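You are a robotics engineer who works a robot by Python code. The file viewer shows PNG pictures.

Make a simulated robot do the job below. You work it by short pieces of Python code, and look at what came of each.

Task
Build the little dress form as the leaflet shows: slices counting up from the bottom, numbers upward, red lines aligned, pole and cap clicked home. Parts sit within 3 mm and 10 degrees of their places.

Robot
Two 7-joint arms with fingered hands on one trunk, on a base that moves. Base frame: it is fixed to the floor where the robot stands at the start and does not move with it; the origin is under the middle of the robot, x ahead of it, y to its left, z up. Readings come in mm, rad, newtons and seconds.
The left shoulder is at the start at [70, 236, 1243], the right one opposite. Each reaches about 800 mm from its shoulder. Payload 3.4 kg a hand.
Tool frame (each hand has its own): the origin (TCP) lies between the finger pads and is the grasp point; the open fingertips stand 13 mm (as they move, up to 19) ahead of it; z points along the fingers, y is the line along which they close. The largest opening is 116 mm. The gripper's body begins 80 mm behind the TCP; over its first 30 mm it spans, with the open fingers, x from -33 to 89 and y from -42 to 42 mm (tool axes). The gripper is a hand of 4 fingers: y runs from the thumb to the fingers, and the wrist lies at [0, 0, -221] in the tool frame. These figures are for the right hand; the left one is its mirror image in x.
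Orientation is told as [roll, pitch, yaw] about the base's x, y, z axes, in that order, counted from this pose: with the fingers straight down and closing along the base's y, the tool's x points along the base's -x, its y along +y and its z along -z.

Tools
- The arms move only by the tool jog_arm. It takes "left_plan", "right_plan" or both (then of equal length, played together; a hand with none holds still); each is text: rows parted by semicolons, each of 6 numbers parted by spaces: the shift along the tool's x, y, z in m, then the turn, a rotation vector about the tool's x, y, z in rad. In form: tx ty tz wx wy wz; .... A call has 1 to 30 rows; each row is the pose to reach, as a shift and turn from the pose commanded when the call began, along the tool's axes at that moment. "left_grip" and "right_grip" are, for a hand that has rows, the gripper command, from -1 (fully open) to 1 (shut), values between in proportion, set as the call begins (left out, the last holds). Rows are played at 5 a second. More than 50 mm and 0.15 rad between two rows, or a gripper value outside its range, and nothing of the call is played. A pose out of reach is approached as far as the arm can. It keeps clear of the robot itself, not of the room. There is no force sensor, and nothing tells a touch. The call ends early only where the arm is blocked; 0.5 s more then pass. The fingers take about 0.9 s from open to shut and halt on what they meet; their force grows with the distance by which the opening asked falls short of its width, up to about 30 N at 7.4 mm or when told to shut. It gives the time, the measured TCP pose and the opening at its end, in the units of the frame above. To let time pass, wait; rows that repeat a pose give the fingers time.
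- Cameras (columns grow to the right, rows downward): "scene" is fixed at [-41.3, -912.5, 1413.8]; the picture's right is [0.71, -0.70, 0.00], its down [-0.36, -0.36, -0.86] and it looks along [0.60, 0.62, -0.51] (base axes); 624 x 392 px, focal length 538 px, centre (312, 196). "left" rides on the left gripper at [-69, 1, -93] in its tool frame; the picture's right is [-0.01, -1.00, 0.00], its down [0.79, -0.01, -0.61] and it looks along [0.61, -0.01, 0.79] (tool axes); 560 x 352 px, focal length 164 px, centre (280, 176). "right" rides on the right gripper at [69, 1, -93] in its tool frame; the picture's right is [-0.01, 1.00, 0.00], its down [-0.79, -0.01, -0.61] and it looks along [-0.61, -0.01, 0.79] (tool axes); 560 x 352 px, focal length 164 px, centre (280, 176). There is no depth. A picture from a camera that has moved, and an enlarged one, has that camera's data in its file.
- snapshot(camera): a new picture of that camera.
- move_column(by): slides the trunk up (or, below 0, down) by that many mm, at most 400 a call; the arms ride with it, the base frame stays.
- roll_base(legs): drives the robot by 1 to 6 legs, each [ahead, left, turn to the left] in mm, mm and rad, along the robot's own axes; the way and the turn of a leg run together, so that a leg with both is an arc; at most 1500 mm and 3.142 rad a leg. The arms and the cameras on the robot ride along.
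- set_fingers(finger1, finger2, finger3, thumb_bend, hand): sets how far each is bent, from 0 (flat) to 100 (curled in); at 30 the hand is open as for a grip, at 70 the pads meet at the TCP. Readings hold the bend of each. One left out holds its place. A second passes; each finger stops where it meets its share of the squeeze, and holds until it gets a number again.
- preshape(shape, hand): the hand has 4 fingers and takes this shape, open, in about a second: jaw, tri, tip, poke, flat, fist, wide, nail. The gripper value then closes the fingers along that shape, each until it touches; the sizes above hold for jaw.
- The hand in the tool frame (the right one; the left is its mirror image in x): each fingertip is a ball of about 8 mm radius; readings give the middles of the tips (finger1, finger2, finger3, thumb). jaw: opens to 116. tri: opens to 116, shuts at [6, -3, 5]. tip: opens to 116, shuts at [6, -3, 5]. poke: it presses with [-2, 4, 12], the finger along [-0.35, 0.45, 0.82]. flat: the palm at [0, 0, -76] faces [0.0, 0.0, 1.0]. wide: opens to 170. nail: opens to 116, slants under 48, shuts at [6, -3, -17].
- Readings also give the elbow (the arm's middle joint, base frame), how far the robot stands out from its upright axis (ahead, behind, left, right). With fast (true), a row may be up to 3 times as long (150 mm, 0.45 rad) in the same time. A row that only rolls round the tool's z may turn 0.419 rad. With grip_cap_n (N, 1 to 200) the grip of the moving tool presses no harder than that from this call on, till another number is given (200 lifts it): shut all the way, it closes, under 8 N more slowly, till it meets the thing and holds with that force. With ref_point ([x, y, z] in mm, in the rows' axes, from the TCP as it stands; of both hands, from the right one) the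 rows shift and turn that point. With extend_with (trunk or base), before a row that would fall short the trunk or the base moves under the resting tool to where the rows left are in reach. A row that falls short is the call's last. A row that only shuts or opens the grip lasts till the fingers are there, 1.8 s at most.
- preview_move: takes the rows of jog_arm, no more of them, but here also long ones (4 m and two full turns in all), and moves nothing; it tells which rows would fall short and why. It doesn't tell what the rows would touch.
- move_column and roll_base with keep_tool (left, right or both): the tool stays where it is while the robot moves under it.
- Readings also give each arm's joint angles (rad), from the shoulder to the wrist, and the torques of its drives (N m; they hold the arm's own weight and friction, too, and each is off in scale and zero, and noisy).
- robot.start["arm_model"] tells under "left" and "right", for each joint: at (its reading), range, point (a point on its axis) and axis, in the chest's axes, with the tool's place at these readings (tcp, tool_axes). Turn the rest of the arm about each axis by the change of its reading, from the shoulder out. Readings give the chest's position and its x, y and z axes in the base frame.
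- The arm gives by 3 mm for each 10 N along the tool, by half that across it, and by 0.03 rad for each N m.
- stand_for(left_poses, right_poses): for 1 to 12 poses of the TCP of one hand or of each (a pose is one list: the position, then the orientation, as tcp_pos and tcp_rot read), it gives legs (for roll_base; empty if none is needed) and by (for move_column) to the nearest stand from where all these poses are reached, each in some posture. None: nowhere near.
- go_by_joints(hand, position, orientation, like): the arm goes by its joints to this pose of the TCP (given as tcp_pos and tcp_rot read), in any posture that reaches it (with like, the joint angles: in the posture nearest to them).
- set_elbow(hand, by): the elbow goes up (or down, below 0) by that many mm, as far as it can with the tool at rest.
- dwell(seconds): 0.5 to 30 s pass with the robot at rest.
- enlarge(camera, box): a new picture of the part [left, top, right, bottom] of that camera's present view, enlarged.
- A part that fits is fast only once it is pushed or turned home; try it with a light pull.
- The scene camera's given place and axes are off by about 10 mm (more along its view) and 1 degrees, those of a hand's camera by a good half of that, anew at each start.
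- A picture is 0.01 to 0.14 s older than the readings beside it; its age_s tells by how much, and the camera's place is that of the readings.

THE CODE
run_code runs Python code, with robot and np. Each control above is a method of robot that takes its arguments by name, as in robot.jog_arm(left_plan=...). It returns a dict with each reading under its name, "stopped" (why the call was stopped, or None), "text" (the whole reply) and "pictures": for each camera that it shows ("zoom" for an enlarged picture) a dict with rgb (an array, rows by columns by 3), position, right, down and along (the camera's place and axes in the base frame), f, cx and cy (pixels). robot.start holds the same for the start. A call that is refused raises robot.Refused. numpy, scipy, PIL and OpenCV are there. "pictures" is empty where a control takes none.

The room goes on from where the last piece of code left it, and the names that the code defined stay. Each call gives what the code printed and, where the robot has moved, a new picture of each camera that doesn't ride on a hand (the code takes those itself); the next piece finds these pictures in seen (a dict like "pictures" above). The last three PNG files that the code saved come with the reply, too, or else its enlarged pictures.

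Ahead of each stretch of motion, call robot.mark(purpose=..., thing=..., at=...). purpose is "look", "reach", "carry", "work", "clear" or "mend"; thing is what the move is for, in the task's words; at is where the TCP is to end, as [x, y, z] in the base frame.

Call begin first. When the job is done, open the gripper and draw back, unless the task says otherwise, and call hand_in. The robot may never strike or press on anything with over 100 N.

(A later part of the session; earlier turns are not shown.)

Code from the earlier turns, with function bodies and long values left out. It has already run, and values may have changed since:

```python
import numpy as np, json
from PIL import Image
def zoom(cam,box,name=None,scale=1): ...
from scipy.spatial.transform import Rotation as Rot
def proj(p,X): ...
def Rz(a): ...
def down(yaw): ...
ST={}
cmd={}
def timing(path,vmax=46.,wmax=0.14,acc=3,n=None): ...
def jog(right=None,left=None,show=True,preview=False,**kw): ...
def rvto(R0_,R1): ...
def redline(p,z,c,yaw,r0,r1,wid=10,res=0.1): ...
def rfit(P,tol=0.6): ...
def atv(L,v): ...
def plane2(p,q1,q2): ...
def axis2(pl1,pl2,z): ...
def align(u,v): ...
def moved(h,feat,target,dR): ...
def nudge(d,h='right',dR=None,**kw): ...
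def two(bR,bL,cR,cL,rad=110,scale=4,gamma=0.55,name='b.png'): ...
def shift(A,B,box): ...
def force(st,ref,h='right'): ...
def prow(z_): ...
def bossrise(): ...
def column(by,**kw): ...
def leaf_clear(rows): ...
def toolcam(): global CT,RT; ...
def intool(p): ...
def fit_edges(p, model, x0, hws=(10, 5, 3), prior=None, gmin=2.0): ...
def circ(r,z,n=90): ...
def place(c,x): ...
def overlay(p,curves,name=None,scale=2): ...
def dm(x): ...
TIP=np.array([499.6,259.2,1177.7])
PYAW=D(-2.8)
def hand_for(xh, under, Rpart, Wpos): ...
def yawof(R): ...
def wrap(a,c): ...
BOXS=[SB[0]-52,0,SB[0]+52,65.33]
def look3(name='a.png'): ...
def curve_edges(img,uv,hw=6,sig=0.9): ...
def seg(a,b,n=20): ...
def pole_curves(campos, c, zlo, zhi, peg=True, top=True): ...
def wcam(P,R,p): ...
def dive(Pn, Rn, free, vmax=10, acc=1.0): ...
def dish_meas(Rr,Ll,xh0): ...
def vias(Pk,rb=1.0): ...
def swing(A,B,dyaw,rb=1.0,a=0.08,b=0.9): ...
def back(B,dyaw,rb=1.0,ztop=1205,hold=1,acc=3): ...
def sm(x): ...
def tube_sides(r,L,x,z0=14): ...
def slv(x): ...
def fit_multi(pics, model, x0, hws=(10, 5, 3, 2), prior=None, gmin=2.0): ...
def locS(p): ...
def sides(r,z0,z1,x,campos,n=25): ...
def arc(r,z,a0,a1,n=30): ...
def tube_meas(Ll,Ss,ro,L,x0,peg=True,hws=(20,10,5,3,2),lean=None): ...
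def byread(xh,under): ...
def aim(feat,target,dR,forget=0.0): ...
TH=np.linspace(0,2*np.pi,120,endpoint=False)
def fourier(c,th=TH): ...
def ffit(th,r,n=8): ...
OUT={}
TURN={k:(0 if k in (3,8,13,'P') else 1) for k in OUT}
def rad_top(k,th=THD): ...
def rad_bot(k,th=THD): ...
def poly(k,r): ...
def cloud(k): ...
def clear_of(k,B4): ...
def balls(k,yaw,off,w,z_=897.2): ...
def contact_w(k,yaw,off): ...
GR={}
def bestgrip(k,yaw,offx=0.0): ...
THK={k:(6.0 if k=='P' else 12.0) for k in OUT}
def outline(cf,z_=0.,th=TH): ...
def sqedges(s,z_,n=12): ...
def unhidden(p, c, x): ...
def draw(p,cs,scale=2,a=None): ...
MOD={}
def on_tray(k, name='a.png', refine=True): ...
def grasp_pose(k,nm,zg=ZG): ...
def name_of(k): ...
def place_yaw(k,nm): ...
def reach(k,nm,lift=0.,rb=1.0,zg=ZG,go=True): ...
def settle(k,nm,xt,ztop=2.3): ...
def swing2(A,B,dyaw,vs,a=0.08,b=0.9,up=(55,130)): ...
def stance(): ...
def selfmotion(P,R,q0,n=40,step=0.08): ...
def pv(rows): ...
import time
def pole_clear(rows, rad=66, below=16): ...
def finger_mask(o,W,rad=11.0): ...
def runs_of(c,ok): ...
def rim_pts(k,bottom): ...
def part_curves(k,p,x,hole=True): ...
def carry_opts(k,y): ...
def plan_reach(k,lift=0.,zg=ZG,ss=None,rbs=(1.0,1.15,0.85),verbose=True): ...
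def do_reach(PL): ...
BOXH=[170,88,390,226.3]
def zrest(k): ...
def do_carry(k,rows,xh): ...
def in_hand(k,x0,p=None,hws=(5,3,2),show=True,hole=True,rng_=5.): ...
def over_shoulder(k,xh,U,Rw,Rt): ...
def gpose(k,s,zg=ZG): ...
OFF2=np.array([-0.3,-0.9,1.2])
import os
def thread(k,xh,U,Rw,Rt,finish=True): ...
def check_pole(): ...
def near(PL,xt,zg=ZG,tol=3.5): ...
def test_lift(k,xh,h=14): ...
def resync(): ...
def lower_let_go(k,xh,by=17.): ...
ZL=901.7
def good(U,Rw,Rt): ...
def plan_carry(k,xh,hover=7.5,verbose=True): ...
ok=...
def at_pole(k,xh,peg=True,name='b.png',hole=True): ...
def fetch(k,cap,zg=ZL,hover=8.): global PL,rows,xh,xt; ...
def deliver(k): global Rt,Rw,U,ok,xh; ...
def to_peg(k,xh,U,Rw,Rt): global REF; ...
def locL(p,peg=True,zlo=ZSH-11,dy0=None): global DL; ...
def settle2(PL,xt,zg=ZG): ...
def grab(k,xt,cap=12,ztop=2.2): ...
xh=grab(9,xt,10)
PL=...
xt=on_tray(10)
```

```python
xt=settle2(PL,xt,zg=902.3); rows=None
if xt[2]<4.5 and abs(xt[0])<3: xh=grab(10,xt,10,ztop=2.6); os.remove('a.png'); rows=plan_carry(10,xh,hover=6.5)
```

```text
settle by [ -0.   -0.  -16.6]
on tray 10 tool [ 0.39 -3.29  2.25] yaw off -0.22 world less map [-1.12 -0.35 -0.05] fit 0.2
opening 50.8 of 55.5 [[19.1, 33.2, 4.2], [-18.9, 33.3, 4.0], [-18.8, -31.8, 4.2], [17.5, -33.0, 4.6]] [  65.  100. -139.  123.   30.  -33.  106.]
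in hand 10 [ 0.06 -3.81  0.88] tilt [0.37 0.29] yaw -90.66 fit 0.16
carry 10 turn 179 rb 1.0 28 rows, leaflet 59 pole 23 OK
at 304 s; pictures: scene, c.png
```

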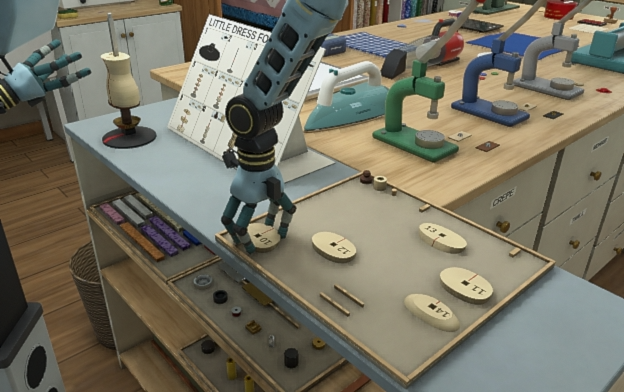

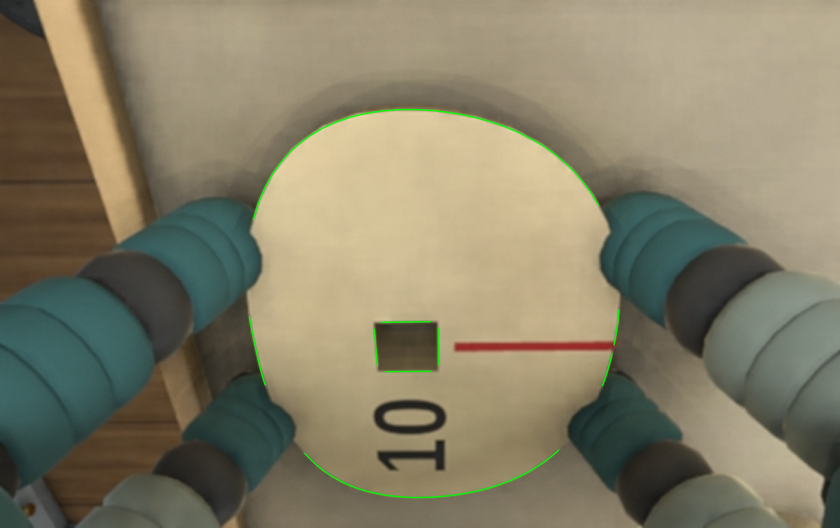

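```python
deliver(10)
if ok: PL=plan_reach(11,lift=16,zg=902.)
```

```text
t 309.8 stopped None chest [66.9, -121.9, 1398.4]
right [494.1, 262.9, 1197.9] [-0.4 -0.3 86.6] open 49.6 q [ 86.   6. -76.  54.  78. -98. -84.] elbow [470.9, -45.5, 1385.5] err [-2.   2.5  2. ] [-0.09 -0.1   0.04]
left [397.8, 267.9, 1094.6] [-179.6  -70.   175.1] open 115.8 q [  23.   32.  -63.   76. -151.  -47.  -81.] elbow [-74.1, 254.5, 1178.7] err [-0.8  0.8 -1.4] [-0.13 -0.03  0.05]
in hand 10 [-0.35 -4.08 -0.02] tilt [0.14 2.31] yaw -90.21 fit 0.17
underside less tip [-1.74  2.24  9.68] less readings [ 0.02 -1.59  1.43] turn needed deg [-0.15 -1.67  0.08] fit 0.2 0.29 left cam [ 0.91 -0.12]
in hand 10 [-0.38 -4.03 -0.02] tilt [0.14 2.27] yaw -90.31 fit 0.18
underside less tip [  1.79  -0.01 -10.3 ] less readings [-0.11 -1.27  0.34] turn needed deg [-0.06 -0.19  0.78] fit 0.42 0.39 left cam [ 0.51 -0.12]
in hand 10 [-0.46 -4.06 -0.2 ] tilt [0.01 2.08] yaw -90.57 fit 0.14
force [-0.2 -0.9 -1.1] tcp [494.1, 260.2, 1170.3] err [-1.1  1.2  0.2]
threaded
force [-2.2  0.3 -0.4] tcp [494.1, 259.4, 1153.5] opening 49.6
reach 11 s -1 rb 1.0 turn -179 27 rows, leaflet 52 OK ['OK', ' row 21, 22, 23, 24, 25, 26, 27 (row 21: joint 2, 7 at its end (1 is a']
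at 315 s; pictures: scene, d.png
```

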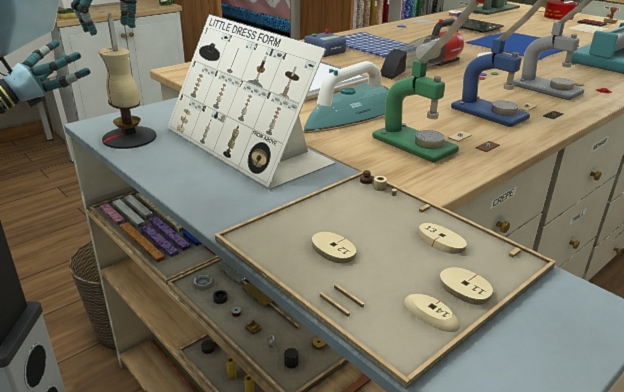

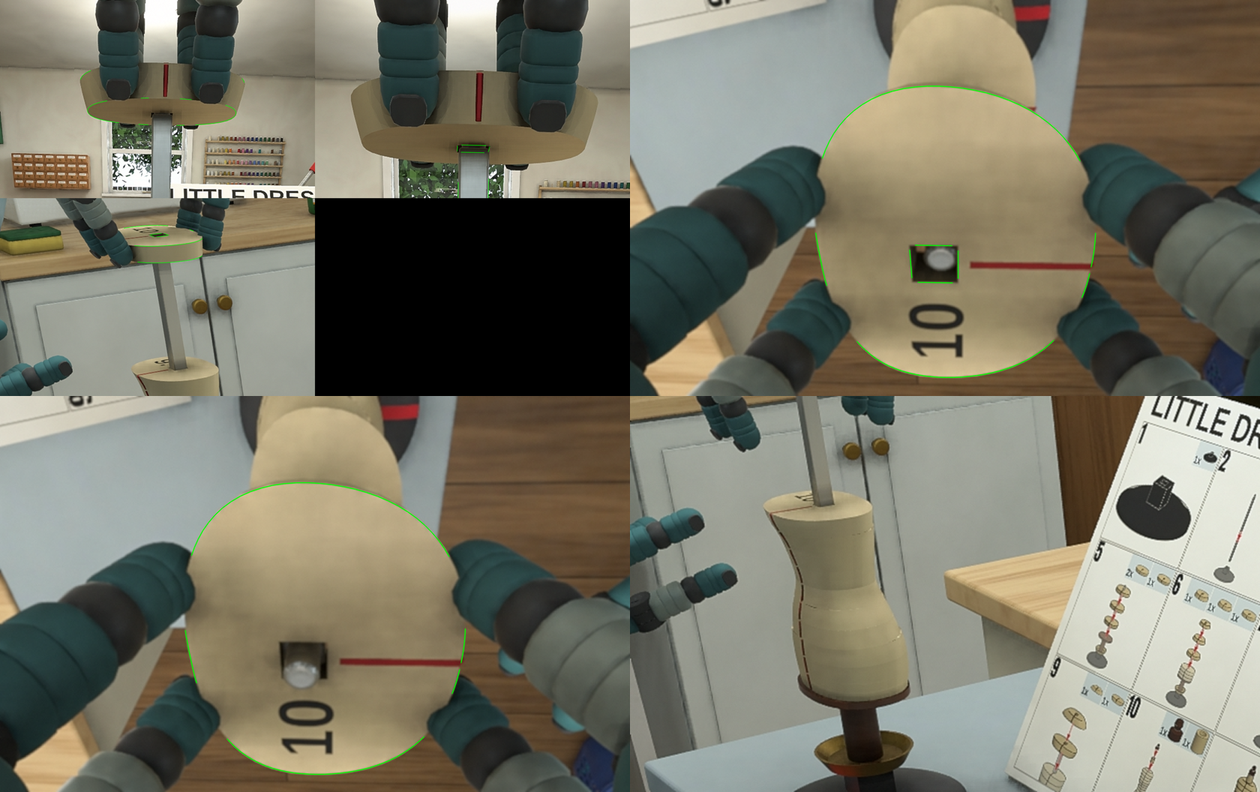

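```python
def fetch(k,cap,zg=ZL,hover=8.,ztop=2.2):
    global PL,xt,xh,rows
    rows=None; PL=plan_reach(k,lift=16,zg=zg)
    if not PL: return
    do_reach(PL); xt=on_tray(k); check_pole(); xt=settle2(PL,xt,zg=zg)
    if xt[2]<4.5 and abs(xt[0])<2.8: xh=grab(k,xt,cap,ztop); os.remove('a.png'); rows=plan_carry(k,xh,hover=hover)
fetch(11,8,zg=901.9,hover=7.5,ztop=2.4)
```

```text
reach 11 s -1 rb 1.0 turn -179 27 rows, leaflet 52 OK ['OK', ' row 21, 22, 23, 24, 25, 26, 27 (row 21: joint 2, 7 at its end (1 is a']
t 321.3 stopped None chest [67.1, -127.3, 1399.0]
right [587.0, -627.4, 916.5] [ -0.2   0.  -92.6] open 65.5 q [ 124.  127. -142.   45.   92.  -59.  -25.] elbow [369.3, -480.3, 1289.1] err [ 0.1 -0.3 -1.4] [0.01 0.23 0.11]
left [397.2, 267.2, 1094.8] [-179.8  -70.   175.3] open 115.8 q [  23.   32.  -64.   75. -151.  -48.  -81.] elbow [-70.3, 249.0, 1177.0] err [-1.4  0.1 -1.2] [-0.07  0.02  0.06]
on tray 11 tool [ 1.03 -3.   16.95] yaw off -0.14 world less map [ 0.05  0.78 -0.34] fit 0.19
pole: scene sideways, up [-0.09  0.44] fit 0.13 | left [0.79 0.18]
settle by [ -0.    0.5 -15.5]
on tray 11 tool [-1.19 -3.25  1.95] yaw off -0.22 world less map [-0.54  0.06  0.36] fit 0.18
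opening 50.9 of 55.125 [[18.9, 33.9, 3.6], [-19.3, 34.4, 4.7], [-19.5, -32.9, 4.3], [19.3, -31.6, 3.9]] [ 132.  129. -142.   41.   85.  -61.  -27.]
in hand 11 [-1.01 -2.86  1.39] tilt [-0.12 -0.61] yaw -89.76 fit 0.19
carry 11 turn 180 rb 1.0 29 rows, leaflet 54 pole 25 OK
at 324 s; pictures: scene, c.png
```

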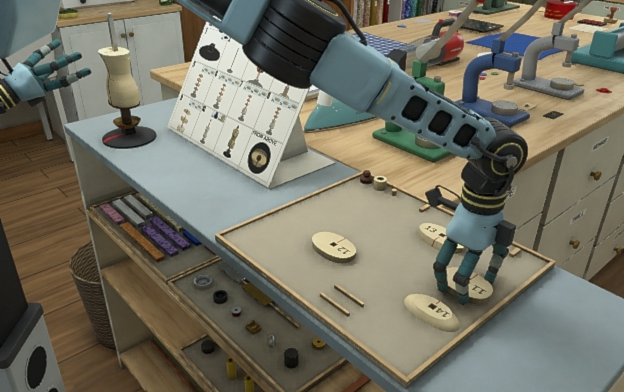

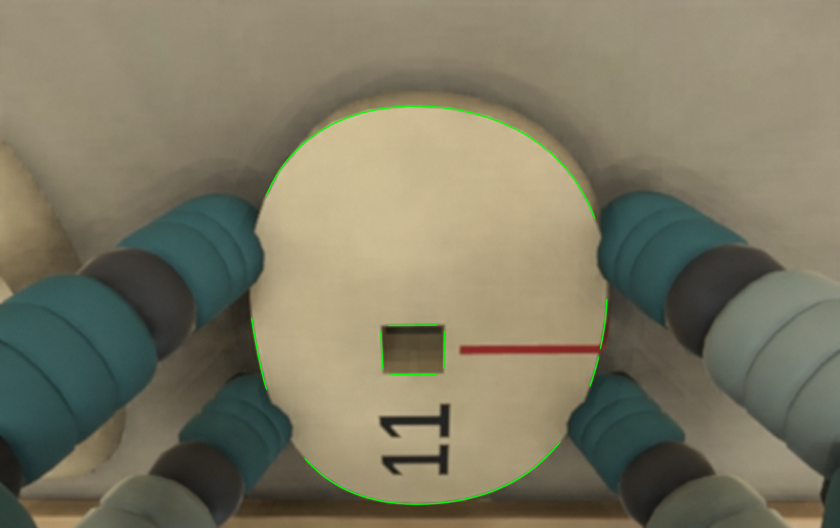

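```python
deliver(11)
if ok: PL=plan_reach(12,lift=16,zg=901.7)
```

```text
t 330.8 stopped None chest [66.9, -123.6, 1400.8]
right [497.1, 257.9, 1197.5] [ 0.6  0.3 87.7] open 50.2 q [ 93.   7. -92.  54.  94. -91. -86.] elbow [479.3, -47.9, 1414.7] err [ 0.1 -1.3  0.1] [-0.17 -0.03  0.22]
left [397.0, 267.5, 1095.8] [-179.6  -70.   175. ] open 115.8 q [  23.   32.  -64.   75. -151.  -48.  -81.] elbow [-71.2, 250.0, 1178.0] err [-1.6  0.4 -0.2] [-0.15 -0.03  0.05]
in hand 11 [-1.6  -2.91  1.78] tilt [ 0.11 -1.08] yaw -89.14 fit 0.17
underside less tip [ 0.02 -1.03  7.22] less readings [-0.6  -1.08  1.23] turn needed deg [ 0.58  0.79 -0.32] fit 0.29 0.24 left cam [-0.7   1.69]
in hand 11 [-1.61 -2.93  1.84] tilt [ 0.03 -1.02] yaw -89.07 fit 0.21
underside less tip [ 1.25  0.67 -8.76] less readings [ 0.78 -2.59  0.66] turn needed deg [-0.03  0.03  1.11] fit 0.39 0.39 left cam [-0.5   1.69]
in hand 11 [-1.59 -2.96  1.72] tilt [ 0.17 -1.17] yaw -89.16 fit 0.14
force [-0.4 -0.   0.1] tcp [494.5, 260.0, 1173.1] err [-1.4  0.9  0.4]
threaded
force [ 0.  -0.1  0.2] tcp [497.5, 259.4, 1153.6] opening 50.2
reach 12 s -1 rb 1.0 turn -180 27 rows, leaflet 48 OK ['OK', ' row 19, 20, 21, 22, 23, 24, 25, 26, 27 (row 19: joint 7 at its end (1']
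at 335 s; pictures: scene, d.png
```

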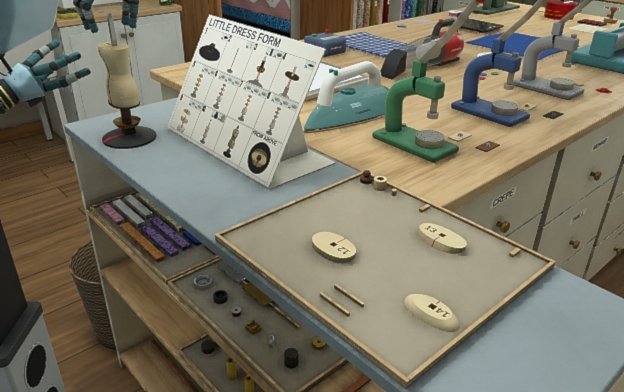

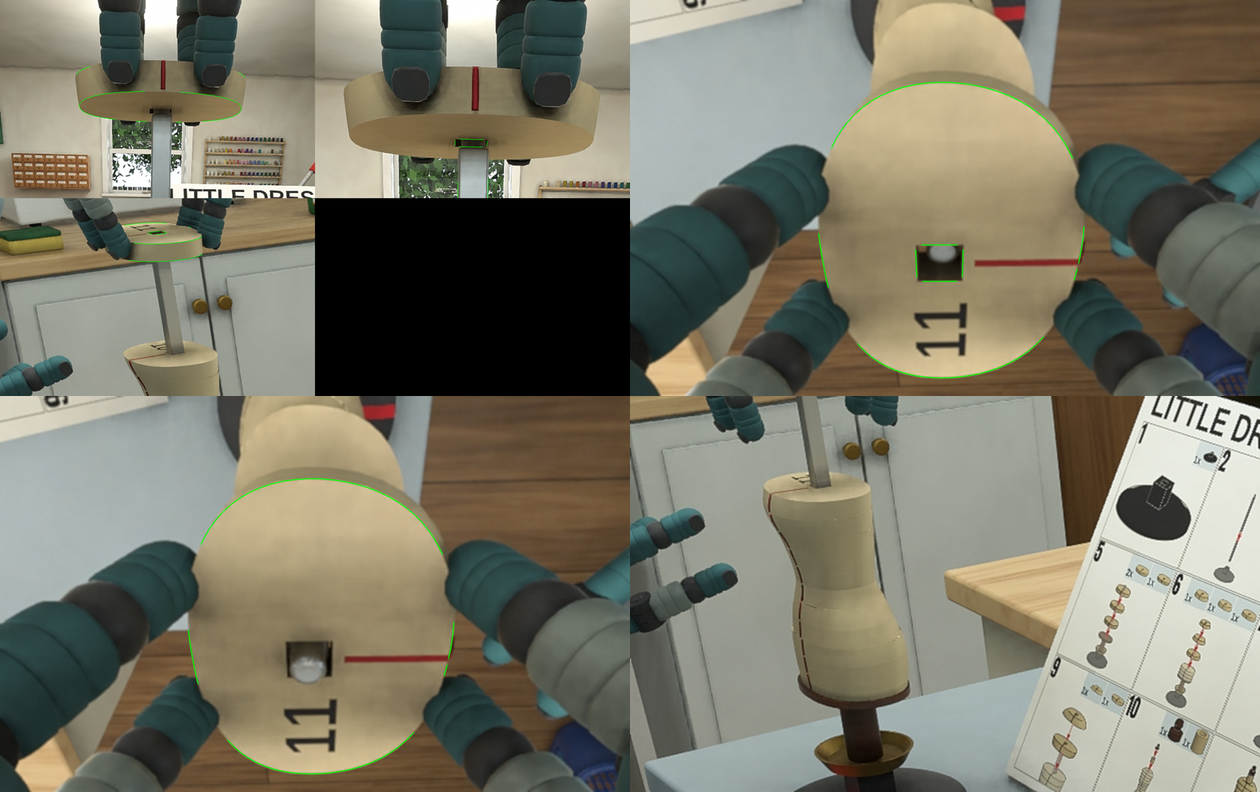

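```python
def stack_top(k,name='e.png'):
    sp=locS(zoom('scene',[BOXS[0],20,BOXS[2],85.33])); R0=down(PYAW+np.pi*TURN[k]); cs=[outline(MOD[k])]
    f6=lambda y:np.r_[y[:3],Rot.from_matrix(Rz(y[3])@R0).as_rotvec()]
    x0=np.r_[TIP[:2],zrest(k),0]; W=place(cs[0],f6(x0)); uv=proj(sp,W); pu=proj(sp,np.c_[np.tile(TIP[:2],(len(W),1)),W[:,2]+8])
    cs=runs_of(cs[0],(np.abs(uv[:,0]-pu[:,0])>30)|(uv[:,1]>pu[:,1]+20))
    y,e=fit_edges(sp,lambda y:[place(c,f6(y)) for c in cs],x0,(8,4,3,2),prior=lambda y:(y[:2]-TIP[:2])/0.1)
    Image.fromarray(draw(sp,[place(c,f6(y)) for c in cs],1.3)).save(name); print('top of',k,(y[:3]-np.r_[TIP[:2],0]).round(2),'expected',zrest(k),'yaw',np.degrees(y[3]).round(1),'fit',round(e,2)); return y
fetch(12,8,zg=901.6,hover=8.5,ztop=2.0); stack_top(11)
```

```text
reach 12 s -1 rb 1.0 turn -180 27 rows, leaflet 48 OK ['OK', ' row 19, 20, 21, 22, 23, 24, 25, 26, 27 (row 19: joint 7 at its end (1']
t 341.5 stopped None chest [66.4, -127.7, 1397.9]
right [513.9, -417.2, 918.3] [ -0.2   0.1 -92.7] open 61.2 q [  83.  122. -141.  107.   71.  -36.   42.] elbow [363.3, -505.2, 1391.1] err [0.6 1.2 0.7] [ 0.07  0.17 -0.  ]
left [398.1, 266.6, 1094.6] [-179.7  -70.   175.3] open 115.8 q [  23.   32.  -63.   76. -151.  -47.  -80.] elbow [-68.7, 251.1, 1175.5] err [-0.5 -0.5 -1.4] [-0.09  0.02  0.17]
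on tray 12 tool [-0.47 -1.61 17.65] yaw off -0.07 world less map [0.05 0.69 0.76] fit 0.13
pole: scene sideways, up [-0.09  0.42] fit 0.12 | left [0.91 1.33]
settle by [ -0.2  -0.2 -16. ]
on tray 12 tool [ 0.38 -1.71  2.36] yaw off 0.02 world less map [0.34 0.63 0.64] fit 0.15
opening 47.5 of 51.75 [[19.0, 32.4, 4.1], [-18.6, 32.1, 3.8], [-19.2, -31.1, 3.6], [18.2, -31.1, 3.8]] [  86.  119. -145.  105.   71.  -33.   43.]
in hand 12 [ 0.28 -0.87  1.35] tilt [ 0.11 -0.15] yaw -89.48 fit 0.18
carry 12 turn 180 rb 1.0 28 rows, leaflet 50 pole 26 OK
top of 11 [  -0.39    0.   1107.1 ] expected 1107.0 yaw -1.9 fit 0.08
at 344 s; pictures: scene, c.png, e.png
```

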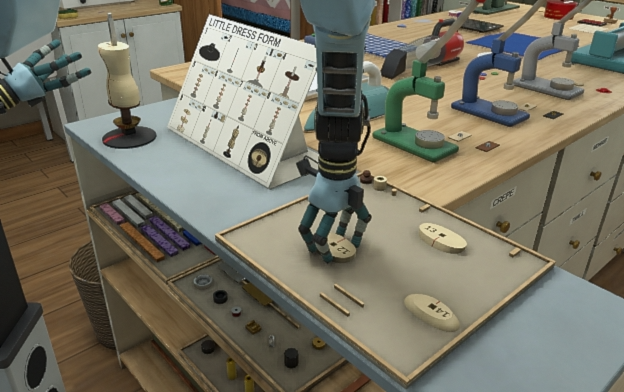

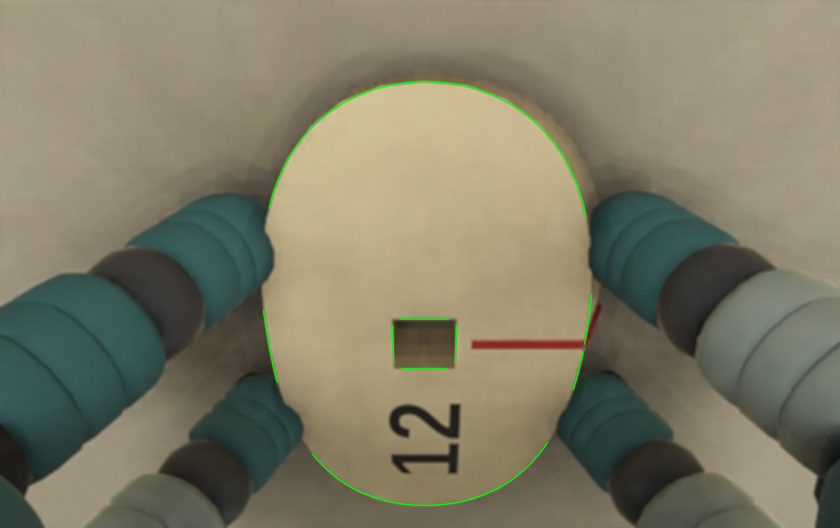

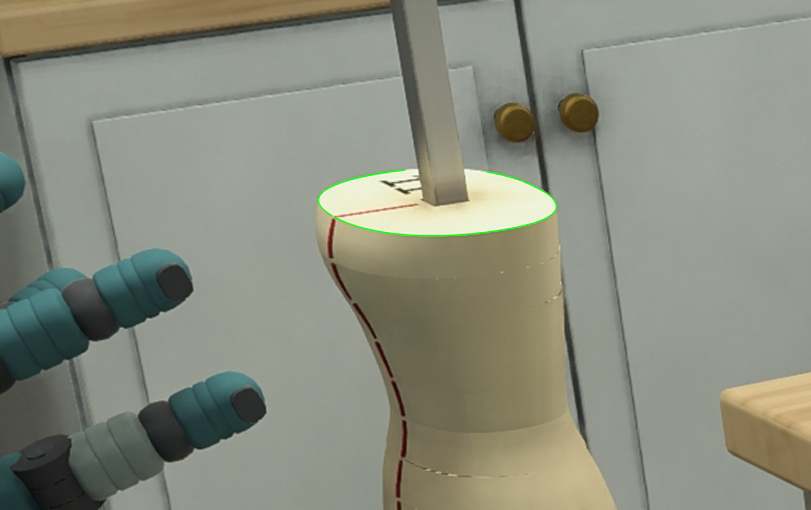

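```python
deliver(12)
if ok: PL=plan_reach(13,lift=16,zg=901.5)
```

```text
t 351.2 stopped None chest [66.9, -123.8, 1399.6]
right [499.3, 263.1, 1196.1] [ 0.1  0.2 87.7] open 47.1 q [ 86.   6. -77.  51.  79. -97. -87.] elbow [473.3, -43.0, 1386.0] err [ 0.3  2.7 -2.2] [-0.34 -0.02  0.  ]
left [396.2, 267.8, 1094.1] [-179.6  -70.1  175.1] open 115.8 q [  23.   32.  -63.   76. -151.  -48.  -81.] elbow [-73.5, 249.4, 1178.9] err [-2.4  0.7 -1.9] [-0.12  0.14  0.05]
in hand 12 [-0.36 -0.36  2.81] tilt [-0.   -2.62] yaw -89.9 fit 0.2
underside less tip [1.57 2.05 5.31] less readings [ 0.97 -2.09  1.7 ] turn needed deg [ 0.48  2.52 -0.49] fit 0.33 0.24 left cam [0.07 0.63]
in hand 12 [-0.37 -0.36  2.86] tilt [-0.06 -2.53] yaw -89.82 fit 0.22
underside less tip [ 0.4  -1.43 -7.39] less readings [ 0.39 -1.23  1.18] turn needed deg [-0.08  0.28  0.18] fit 0.47 0.27 left cam [0.01 0.63]
in hand 12 [-0.03 -0.57  2.83] tilt [ 0.19 -2.84] yaw -89.58 fit 0.15
force [-0.6  0.7 -0.5] tcp [499.0, 261.2, 1175.0] err [0.7 0.8 0.8]
threaded
force [0.1 0.1 0.1] tcp [498.7, 260.8, 1158.3] opening 46.9
reach 13 s -1 rb 1.0 turn -180 27 rows, leaflet 63 OK ['OK']
at 356 s; pictures: scene, d.png
```

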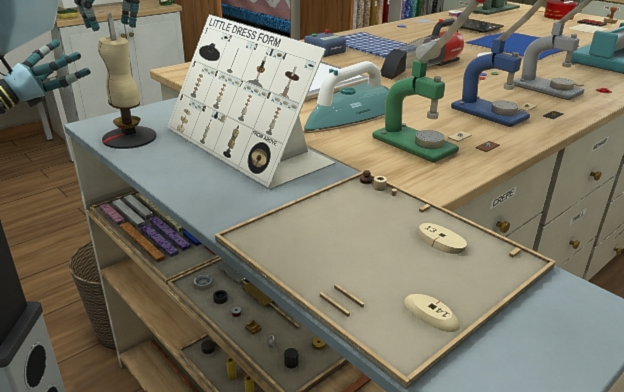

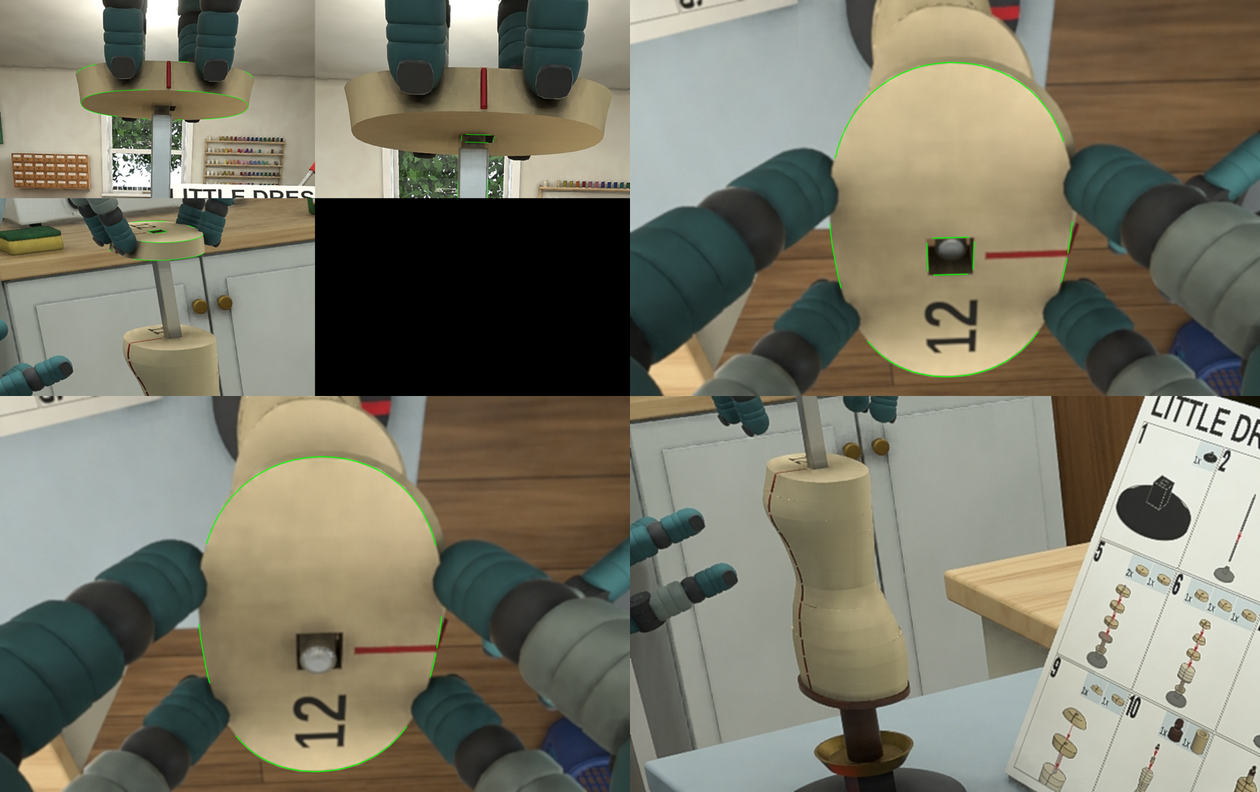

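```python
fetch(13,6,zg=901.4,hover=9,ztop=1.8)
```

```text
reach 13 s -1 rb 1.0 turn -180 27 rows, leaflet 63 OK ['OK']
t 362.1 stopped None chest [66.5, -126.8, 1395.9]
right [667.5, -532.6, 918.1] [  0.2  -0.3 -92.6] open 56.5 q [  64.   88. -145.   52.  165.  -38.  -27.] elbow [487.3, -419.2, 1358.9] err [-3.  -4.1  0.7] [-0.35 -0.21  0.11]
left [398.1, 267.4, 1094.1] [-179.7  -70.1  175.2] open 115.8 q [  23.   32.  -63.   76. -151.  -47.  -81.] elbow [-70.7, 247.8, 1173.8] err [-0.5  0.3 -1.9] [-0.1   0.08  0.11]
on tray 13 tool [ 4.56  1.28 18.3 ] yaw off -0.06 world less map [-1.2   0.18 -0.12] fit 0.18
pole: scene sideways, up [-0.1   0.42] fit 0.13 | left [ 0.47 -0.13]
settle by [  0.8   2.  -16.4]
on tray 13 tool [1.22 1.82 2.11] yaw off -0.04 world less map [ 0.13 -0.48 -0.71] fit 0.22
opening 41.0 of 45.0 [[19.0, 29.0, 5.2], [-18.8, 27.8, 5.7], [-19.1, -27.6, 4.9], [17.2, -28.6, 3.3]] [  28.   85. -109.   48.  164.  -38.  -27.]
in hand 13 [ 0.95 -0.44  2.33] tilt [0.14 0.12] yaw -89.96 fit 0.2
carry 13 turn 0 rb 1.0 24 rows, leaflet 64 pole 25  row 20, 21, 22, 23, 24, 25 (row 20: joint 1, 2 at its end (1 is at the shoulder); short by 17.0 mm 
carry 13 turn 0 rb 1.15 25 rows, leaflet 57 pole 27  row 21, 22, 23, 24, 25, 26 (row 21: joint 1, 2 at its end (1 is at the shoulder); short by 29.0 mm 
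carry 13 turn 0 rb 0.85 24 rows, leaflet 75 pole 28  row 20, 21, 22, 23, 24, 25 (row 20: joint 1, 2 at its end (1 is at the shoulder); short by 12.0 mm
at 366 s; pictures: scene, c.png
```

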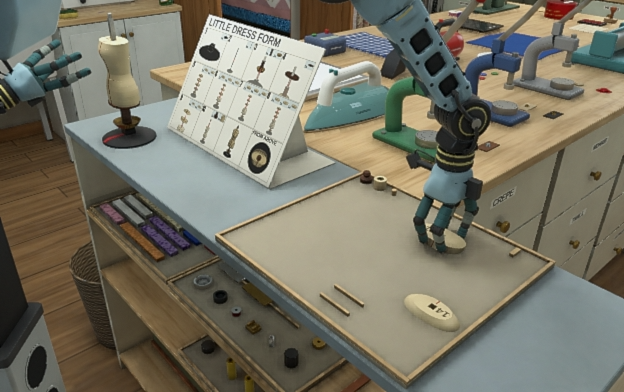

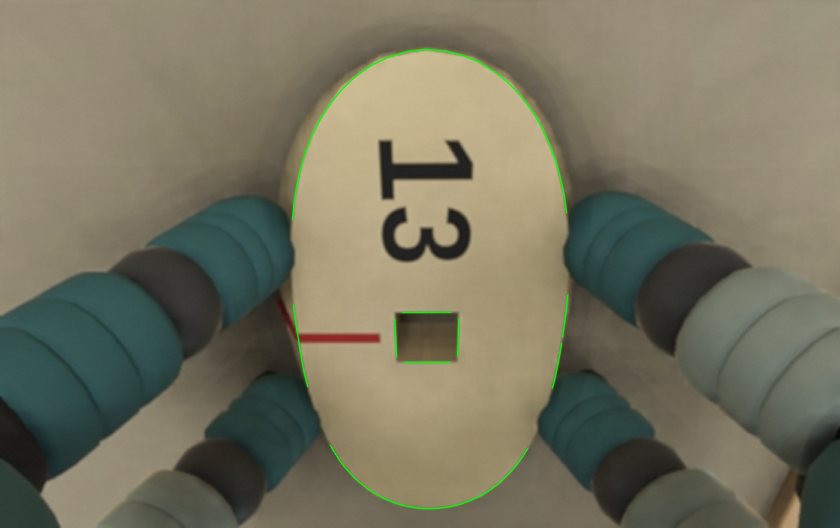

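```python
def target(k,xh,hover):
    Rpart=down(PYAW+np.pi*TURN[k]); R=Rpart@Rot.from_rotvec(xh[3:6]).as_matrix().T
    return (TIP+[0,0,hover]-R@place(np.array([0,0,THK[k]]),xh)-OFF2,R)
def search(B,dy,n=60,seed=2,tmax=120):
    rng=np.random.default_rng(seed); out=[]; t0=time.time(); A=cmd['right']; cnt={}
    for i in range(n):
        u=rng.uniform(25,55); up=(u,u*rng.uniform(1.6,2.4))
        vs=[[A[0][0]+rng.uniform(-120,60),A[0][1]+rng.uniform(20,180),rng.uniform(980,1160)],[rng.uniform(500,660),rng.uniform(-280,-150),rng.uniform(1020,1230)],[rng.uniform(490,580),rng.uniform(-30,80),rng.uniform(1160,1260)]]
        rows=timing(swing2(A,B,dy,vs,0.06,0.9,up=up),vmax=47,wmax=0.146); lc=leaf_clear(rows); pc=pole_clear(rows)
        if len(rows)>29 or lc<35 or pc<12: continue
        t=pv(rows+[(np.r_[B[0][:2],1145],B[1])]); key='OK' if t=='OK' else t.split(':')[1][:26]; cnt[key]=cnt.get(key,0)+1
        if t=='OK': out.append((len(rows),round(lc),np.round(up),np.round(vs),rows))
        if time.time()-t0>tmax: break
    print(cnt); out.sort(key=lambda o:o[0])
    for o in out[:8]: print(o[0],o[1],o[2],o[3].tolist())
    return out
B=target(13,xh,9); dy=wrap(yawof(B[1])-yawof(cmd['right'][1]),0); cand=search(B,dy)
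print(ST['right_elbow'])
for qq,el in selfmotion(*cmd['right'],np.array(ST['right_joint angles']),30,0.2)[::3]: print(np.degrees(qq).round(),el.round())
```

```text
{' joint 1, 2 at its end (1 ': 29, 'OK': 10}
23 83 [46. 86.] [[645.0, -472.0, 998.0], [506.0, -189.0, 1116.0], [571.0, 62.0, 1199.0]]
23 79 [28. 47.] [[728.0, -435.0, 1037.0], [508.0, -229.0, 1097.0], [537.0, -29.0, 1175.0]]
23 47 [ 54. 117.] [[684.0, -351.0, 1028.0], [542.0, -225.0, 1082.0], [549.0, 75.0, 1175.0]]
23 90 [36. 75.] [[591.0, -356.0, 1091.0], [525.0, -247.0, 1053.0], [506.0, 4.0, 1242.0]]
23 62 [50. 83.] [[645.0, -465.0, 1059.0], [535.0, -164.0, 1083.0], [575.0, -18.0, 1203.0]]
23 46 [38. 83.] [[613.0, -428.0, 993.0], [550.0, -186.0, 1042.0], [532.0, -4.0, 1177.0]]
23 41 [48. 79.] [[649.0, -398.0, 1003.0], [597.0, -261.0, 1084.0], [523.0, 38.0, 1173.0]]
23 55 [ 48. 103.] [[614.0, -427.0, 1025.0], [595.0, -256.0, 1114.0], [567.0, 42.0, 1220.0]]
[489.1, -418.8, 1347.0]
[ 24.  37. 103.  45. -32. -78. -46.] [ 468. -317. 1209.]
[ 10.  36.  86.  45.  -8. -81. -37.] [ 440. -342. 1195.]
[ -3.  38.  68.  45.  17. -81. -27.] [ 418. -375. 1198.]
[-16.  44.  51.  45.  41. -76. -18.] [ 407. -409. 1217.]
[-27.  52.  34.  45.  65. -68. -11.] [ 409. -435. 1248.]
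[-36.  62.  16.  45.  89. -58.  -9.] [ 424. -447. 1282.]
[-38.  72.  -4.  45. 113. -50. -11.] [ 446. -445. 1310.]
[-30.  79. -28.  45. 133. -44. -16.] [ 464. -435. 1326.]
[-14.  82. -54.  45. 146. -42. -20.] [ 475. -427. 1333.]
[  6.  83. -81.  45. 156. -40. -23.] [ 482. -420. 1336.]
[  27.   83. -107.   45.  164.  -40.  -27.] [ 488. -414. 1338.]
[  27.   83. -107.   45.  164.  -40.  -27.] [ 488. -414. 1338.]
[  27.   83. -107.   45.  164.  -40.  -27.] [ 488. -414. 1338.]
[  27.   83. -107.   45.  164.  -40.  -27.] [ 488. -414. 1338.]
[  27.   83. -107.   45.  164.  -40.  -27.] [ 488. -414. 1338.]
[  27.   83. -107.   45.  164.  -40.  -27.] [ 488. -414. 1338.]
[  27.   83. -107.   45.  164.  -40.  -27.] [ 488. -414. 1338.]
[  27.   83. -107.   45.  164.  -40.  -27.] [ 488. -414. 1338.]
[  27.   83. -107.   45.  164.  -40.  -27.] [ 488. -414. 1338.]
[  27.   83. -107.   45.  164.  -40.  -27.] [ 488. -414. 1338.]
at 366 s; pictures: scene
```

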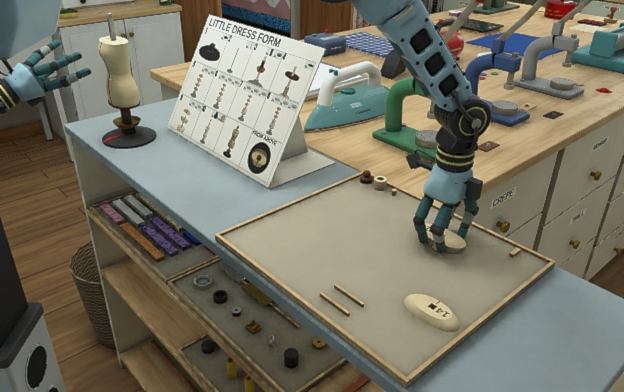

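```python
def mk(vs,up=(30,55)): return timing(swing2(cmd['right'],B,dy,vs,0.06,0.9,up=up),vmax=47,wmax=0.146)
vs=np.array([[620,-440,1000],[520,-210,1070],[520,30,1220.]]); rows=mk(vs.tolist())
ts=[pv(mk((vs+d).tolist())+[(np.r_[B[0][:2],1145],B[1])]) for d in ([0,0,0],[0,0,25],[20,0,0],[-20,0,0],[0,0,-25])]
print(len(rows),leaf_clear(rows),pole_clear(rows),[t[:40] for t in ts])
if all(t=='OK' for t in ts[:3]) and pole_clear(rows)>12 and leaf_clear(rows)>35: deliver(13)
```

```text
23 79.63590880997896 27.32422081891741 ['OK', 'OK', 'OK', 'OK', 'OK']
t 373.7 stopped None chest [66.0, -123.0, 1395.1]
right [496.1, 258.6, 1197.3] [  0.   -0.3 -92.5] open 39.9 q [ 86.   7. -77.  54.  80. -98.  95.] elbow [475.3, -47.4, 1386.2] err [-4.2 -0.5 -2.5] [-0.15 -0.11  0.28]
left [396.1, 268.2, 1094.5] [-179.6  -70.1  175.2] open 115.8 q [  22.   32.  -63.   77. -151.  -47.  -81.] elbow [-73.5, 250.6, 1176.7] err [-2.5  1.1 -1.5] [-0.12  0.08  0.17]
in hand 13 [ 2.34 -0.71  4.83] tilt [-0.13  0.51] yaw -89.67 fit 0.22
underside less tip [-3.05  0.28  4.2 ] less readings [ 0.84 -1.38  1.43] turn needed deg [ 0.37  1.07 -0.07] fit 0.22 0.21 left cam [-0.5   1.03]
in hand 13 [ 2.31 -0.68  4.87] tilt [-0.09  0.75] yaw -89.64 fit 0.27
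underside less tip [-1.14 -0.17 -9.55] less readings [ 0.12 -1.07  1.91] turn needed deg [0.13 0.04 0.04] fit 0.36 0.38 left cam [-0.47  1.03]
in hand 13 [ 2.29 -0.77  4.96] tilt [-0.18  1.01] yaw -89.54 fit 0.21
force [0.3 0.1 0.2] tcp [498.7, 258.2, 1176.3] err [-5.1 -0.8 -2.5]
threaded
force [0.4 0.1 0.6] tcp [499.8, 258.2, 1158.7] opening 39.1
at 378 s; pictures: scene, d.png
```

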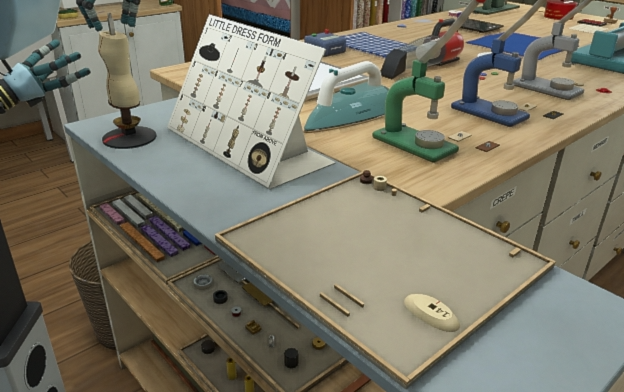

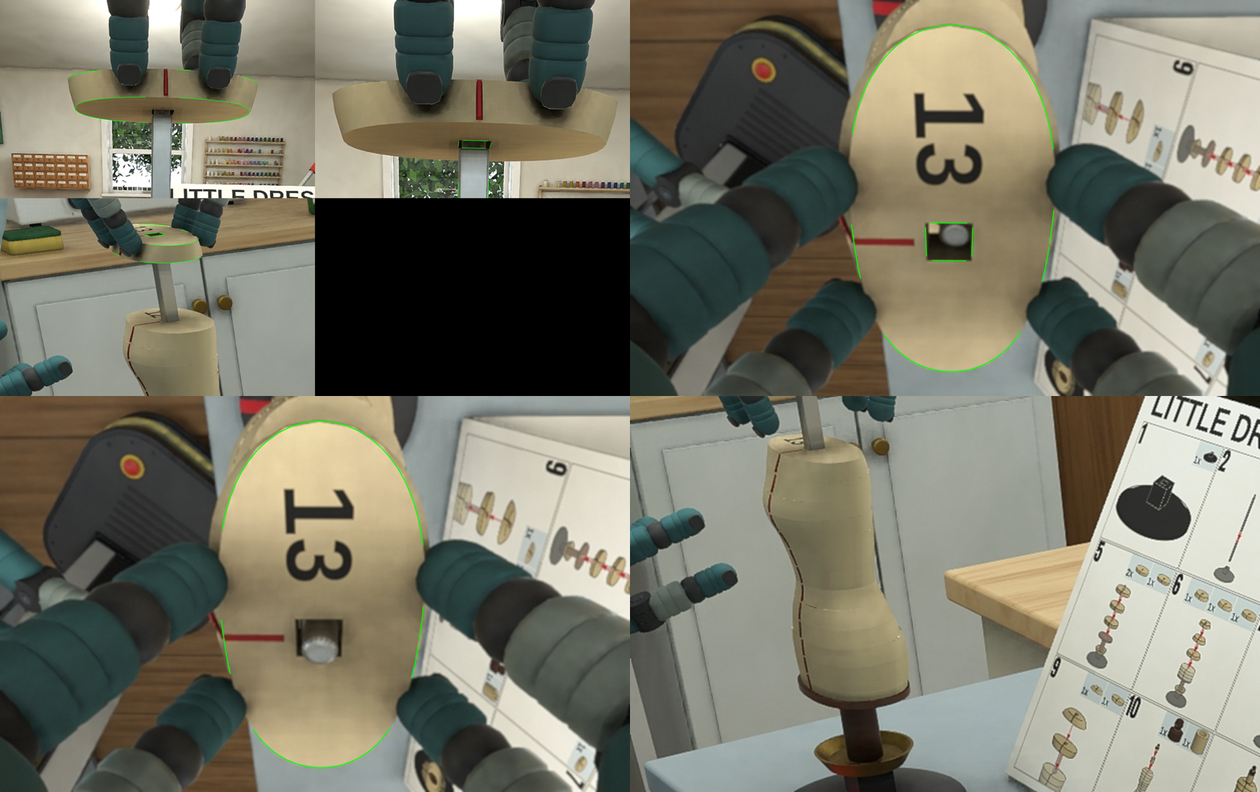

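```python
c0=cmd['right']; resync(); print((cmd['right'][0]-c0[0]).round(1),np.degrees(rvto(c0[1],cmd['right'][1])).round(2))
PL=plan_reach(14,lift=16,zg=901.3)
if PL: do_reach(PL); xt=on_tray(14); check_pole(); stack_top(13); os.remove('e.png')
```

```text
15 previews; commanded less measured [-0.67 -0.83  0.99] [ 0.09 -0.13 -0.25] rms 0.4 [ 499.   257.3 1159.9]
[-4.8 -1.7 -1.9] [-0.21 -0.18  0.1 ]
reach 14 s -1 rb 1.0 turn 0 26 rows, leaflet 53 OK ['OK', ' row 20, 21, 22, 23, 24, 25, 26 (row 20: joint 2, 7 at its end (1 is a']
t 384.1 stopped None chest [66.7, -127.4, 1397.8]
right [498.9, -623.2, 919.0] [ -0.2   0.  -92.7] open 47.0 q [  95.  133. -144.   69.  108.  -43.  -21.] elbow [314.4, -508.6, 1356.0] err [-3.1 -0.6  1.7] [ 0.01  0.17 -0.  ]
left [398.0, 265.1, 1096.0] [-179.9  -69.9  175.3] open 115.8 q [  23.   32.  -63.   76. -151.  -47.  -81.] elbow [-71.9, 249.8, 1177.5] err [-0.6 -2.   0. ] [-0.04 -0.1  -0.05]
on tray 14 tool [-0.17  2.79 18.76] yaw off -0.17 world less map [-0.8  -0.34  0.34] fit 0.14
pole: scene sideways, up [-0.08  0.4 ] fit 0.09 | left [ 0.18 -0.13]
top of 13 [  -0.4     0.   1130.98] expected 1131.0 yaw -1.0 fit 0.06
at 384 s; pictures: scene, a.png
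```

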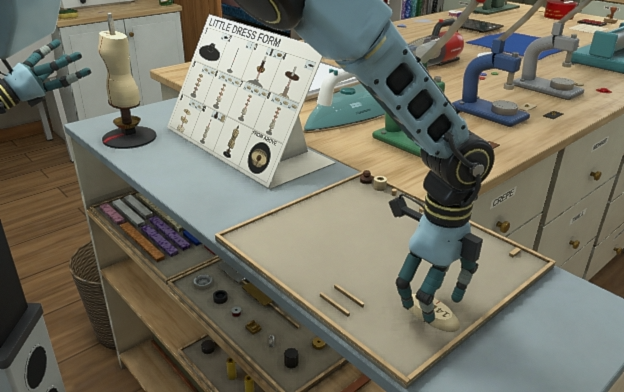

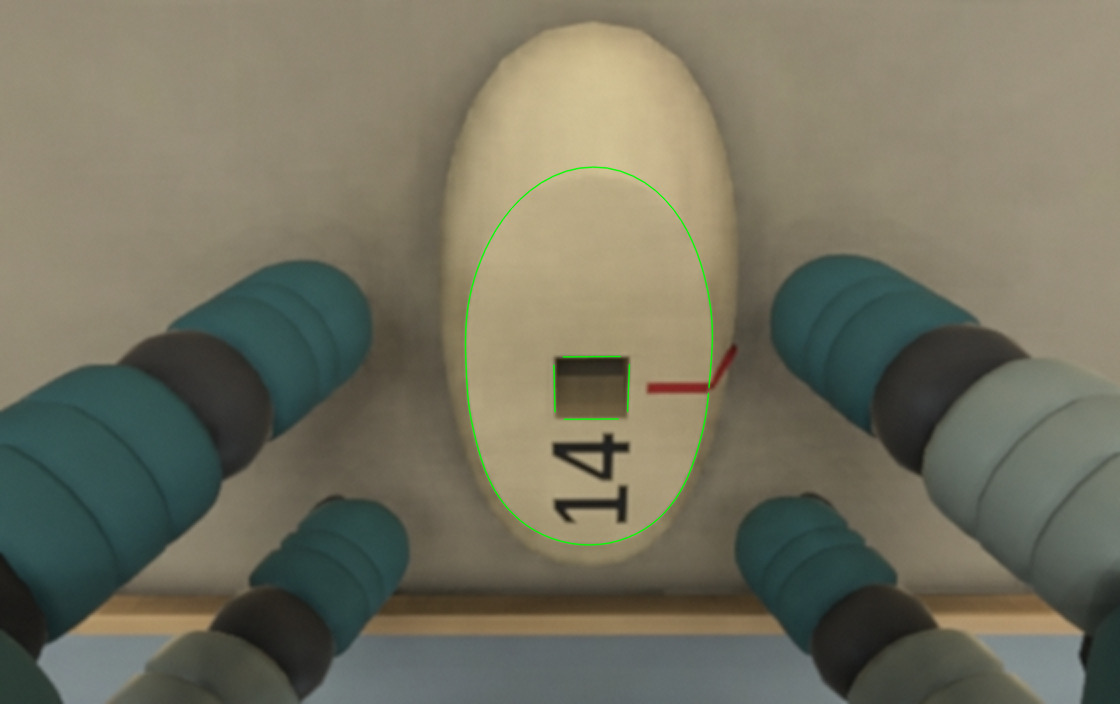

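```python
p=intool(zoom('right',BOXH)); th=TH; r=fourier(OUT[14],th); rm=np.minimum(r,fourier(OUT[14],-th))
Bm=np.stack([fourier(np.eye(len(OUT[14]))[i],th) for i in range(len(OUT[14]))],1); even=np.abs(Bm-np.stack([fourier(np.eye(len(OUT[14]))[i],-th) for i in range(len(OUT[14]))],1)).max(0)<1e-6
c=np.zeros(len(even)); c[even]=np.linalg.lstsq(Bm[:,even],rm,rcond=None)[0]
def full_(y): z=np.zeros(len(even)); z[even]=y; return z
y,e=fit_edges(p,lambda y:[place(outline(full_(y)),xt)],c[even],(4,3,2),prior=lambda y:(y-c[even])/0.3,gmin=0.8); OUT[14]=full_(y); o=outline(OUT[14]); print(o.min(0).round(1),o.max(0).round(1),e)
g=GR[14,'short']; GR[14,'short']=(g[0],np.array([0,0.5]),g[2],g[3])
xt=on_tray(14)
```

```text
[-17.  -31.1   0. ] [18.  31.1  0. ] 0.0887907410759779
on tray 14 tool [-0.21  2.79 18.82] yaw off -0.14 world less map [-0.81 -0.38  0.28] fit 0.14
at 384 s; pictures: a.png
```

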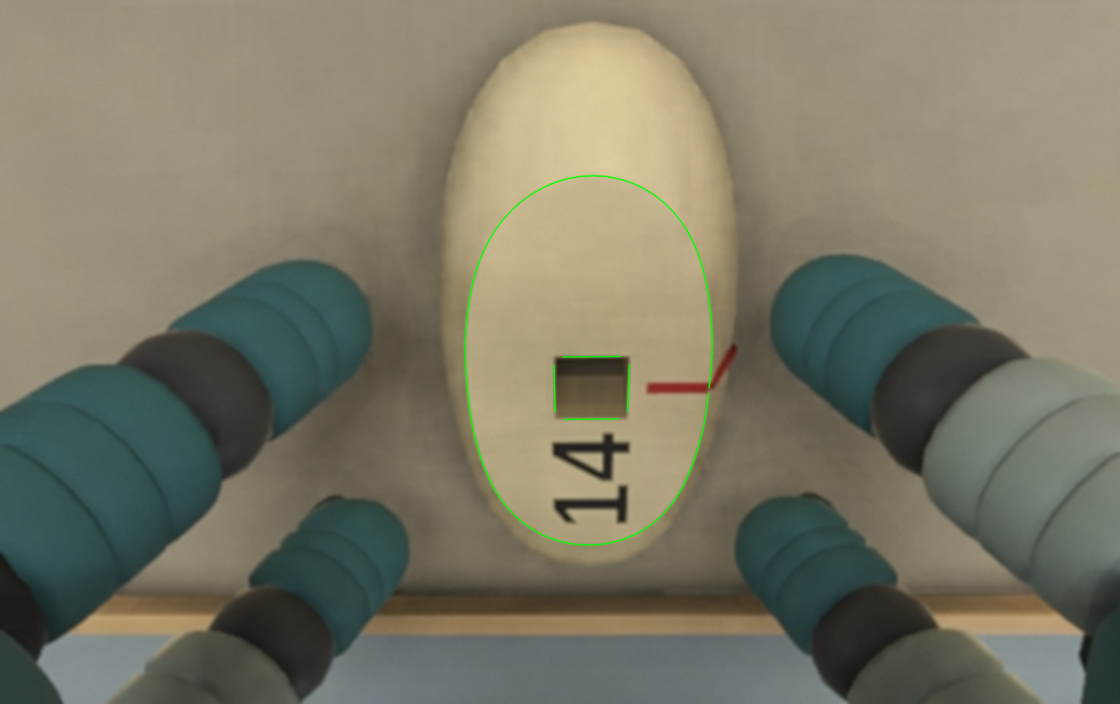

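```python
REF=dict(ST); xt=settle2(PL,xt,zg=900.9); print(force(ST,REF).round(1))
if xt[2]<3.5 and abs(xt[0])<2.5:
    xh=grab(14,xt,8,ztop=1.4); os.rename('c.png','a.png'); xh=test_lift(14,xh)
```

```text
settle by [  1.   -0.4 -17. ]
on tray 14 tool [-0.27 -0.42  1.75] yaw off -0.17 world less map [0.24 1.61 1.25] fit 0.12
[ 0.1  0.2 -1.8]
opening 31.6 of 35.25 [[18.5, 23.6, 5.3], [-19.4, 24.2, 3.7], [-19.3, -23.8, 3.9], [17.6, -21.6, 4.2]] [ 101.  132. -147.   65.  108.  -43.  -22.]
in hand 14 [-0.92  0.94  1.79] tilt [0.08 0.04] yaw -88.75 fit 0.18
opening 16.9 [[18.4, 15.0, 3.8], [-19.8, 14.6, 3.8], [-19.7, -14.1, 4.7], [17.9, -15.1, 3.9]]
in hand 14 [0.53 0.99 7.09] tilt [-3.19  0.2 ] yaw -91.81 fit 0.39
at 389 s; pictures: scene, a.png, c.png
```

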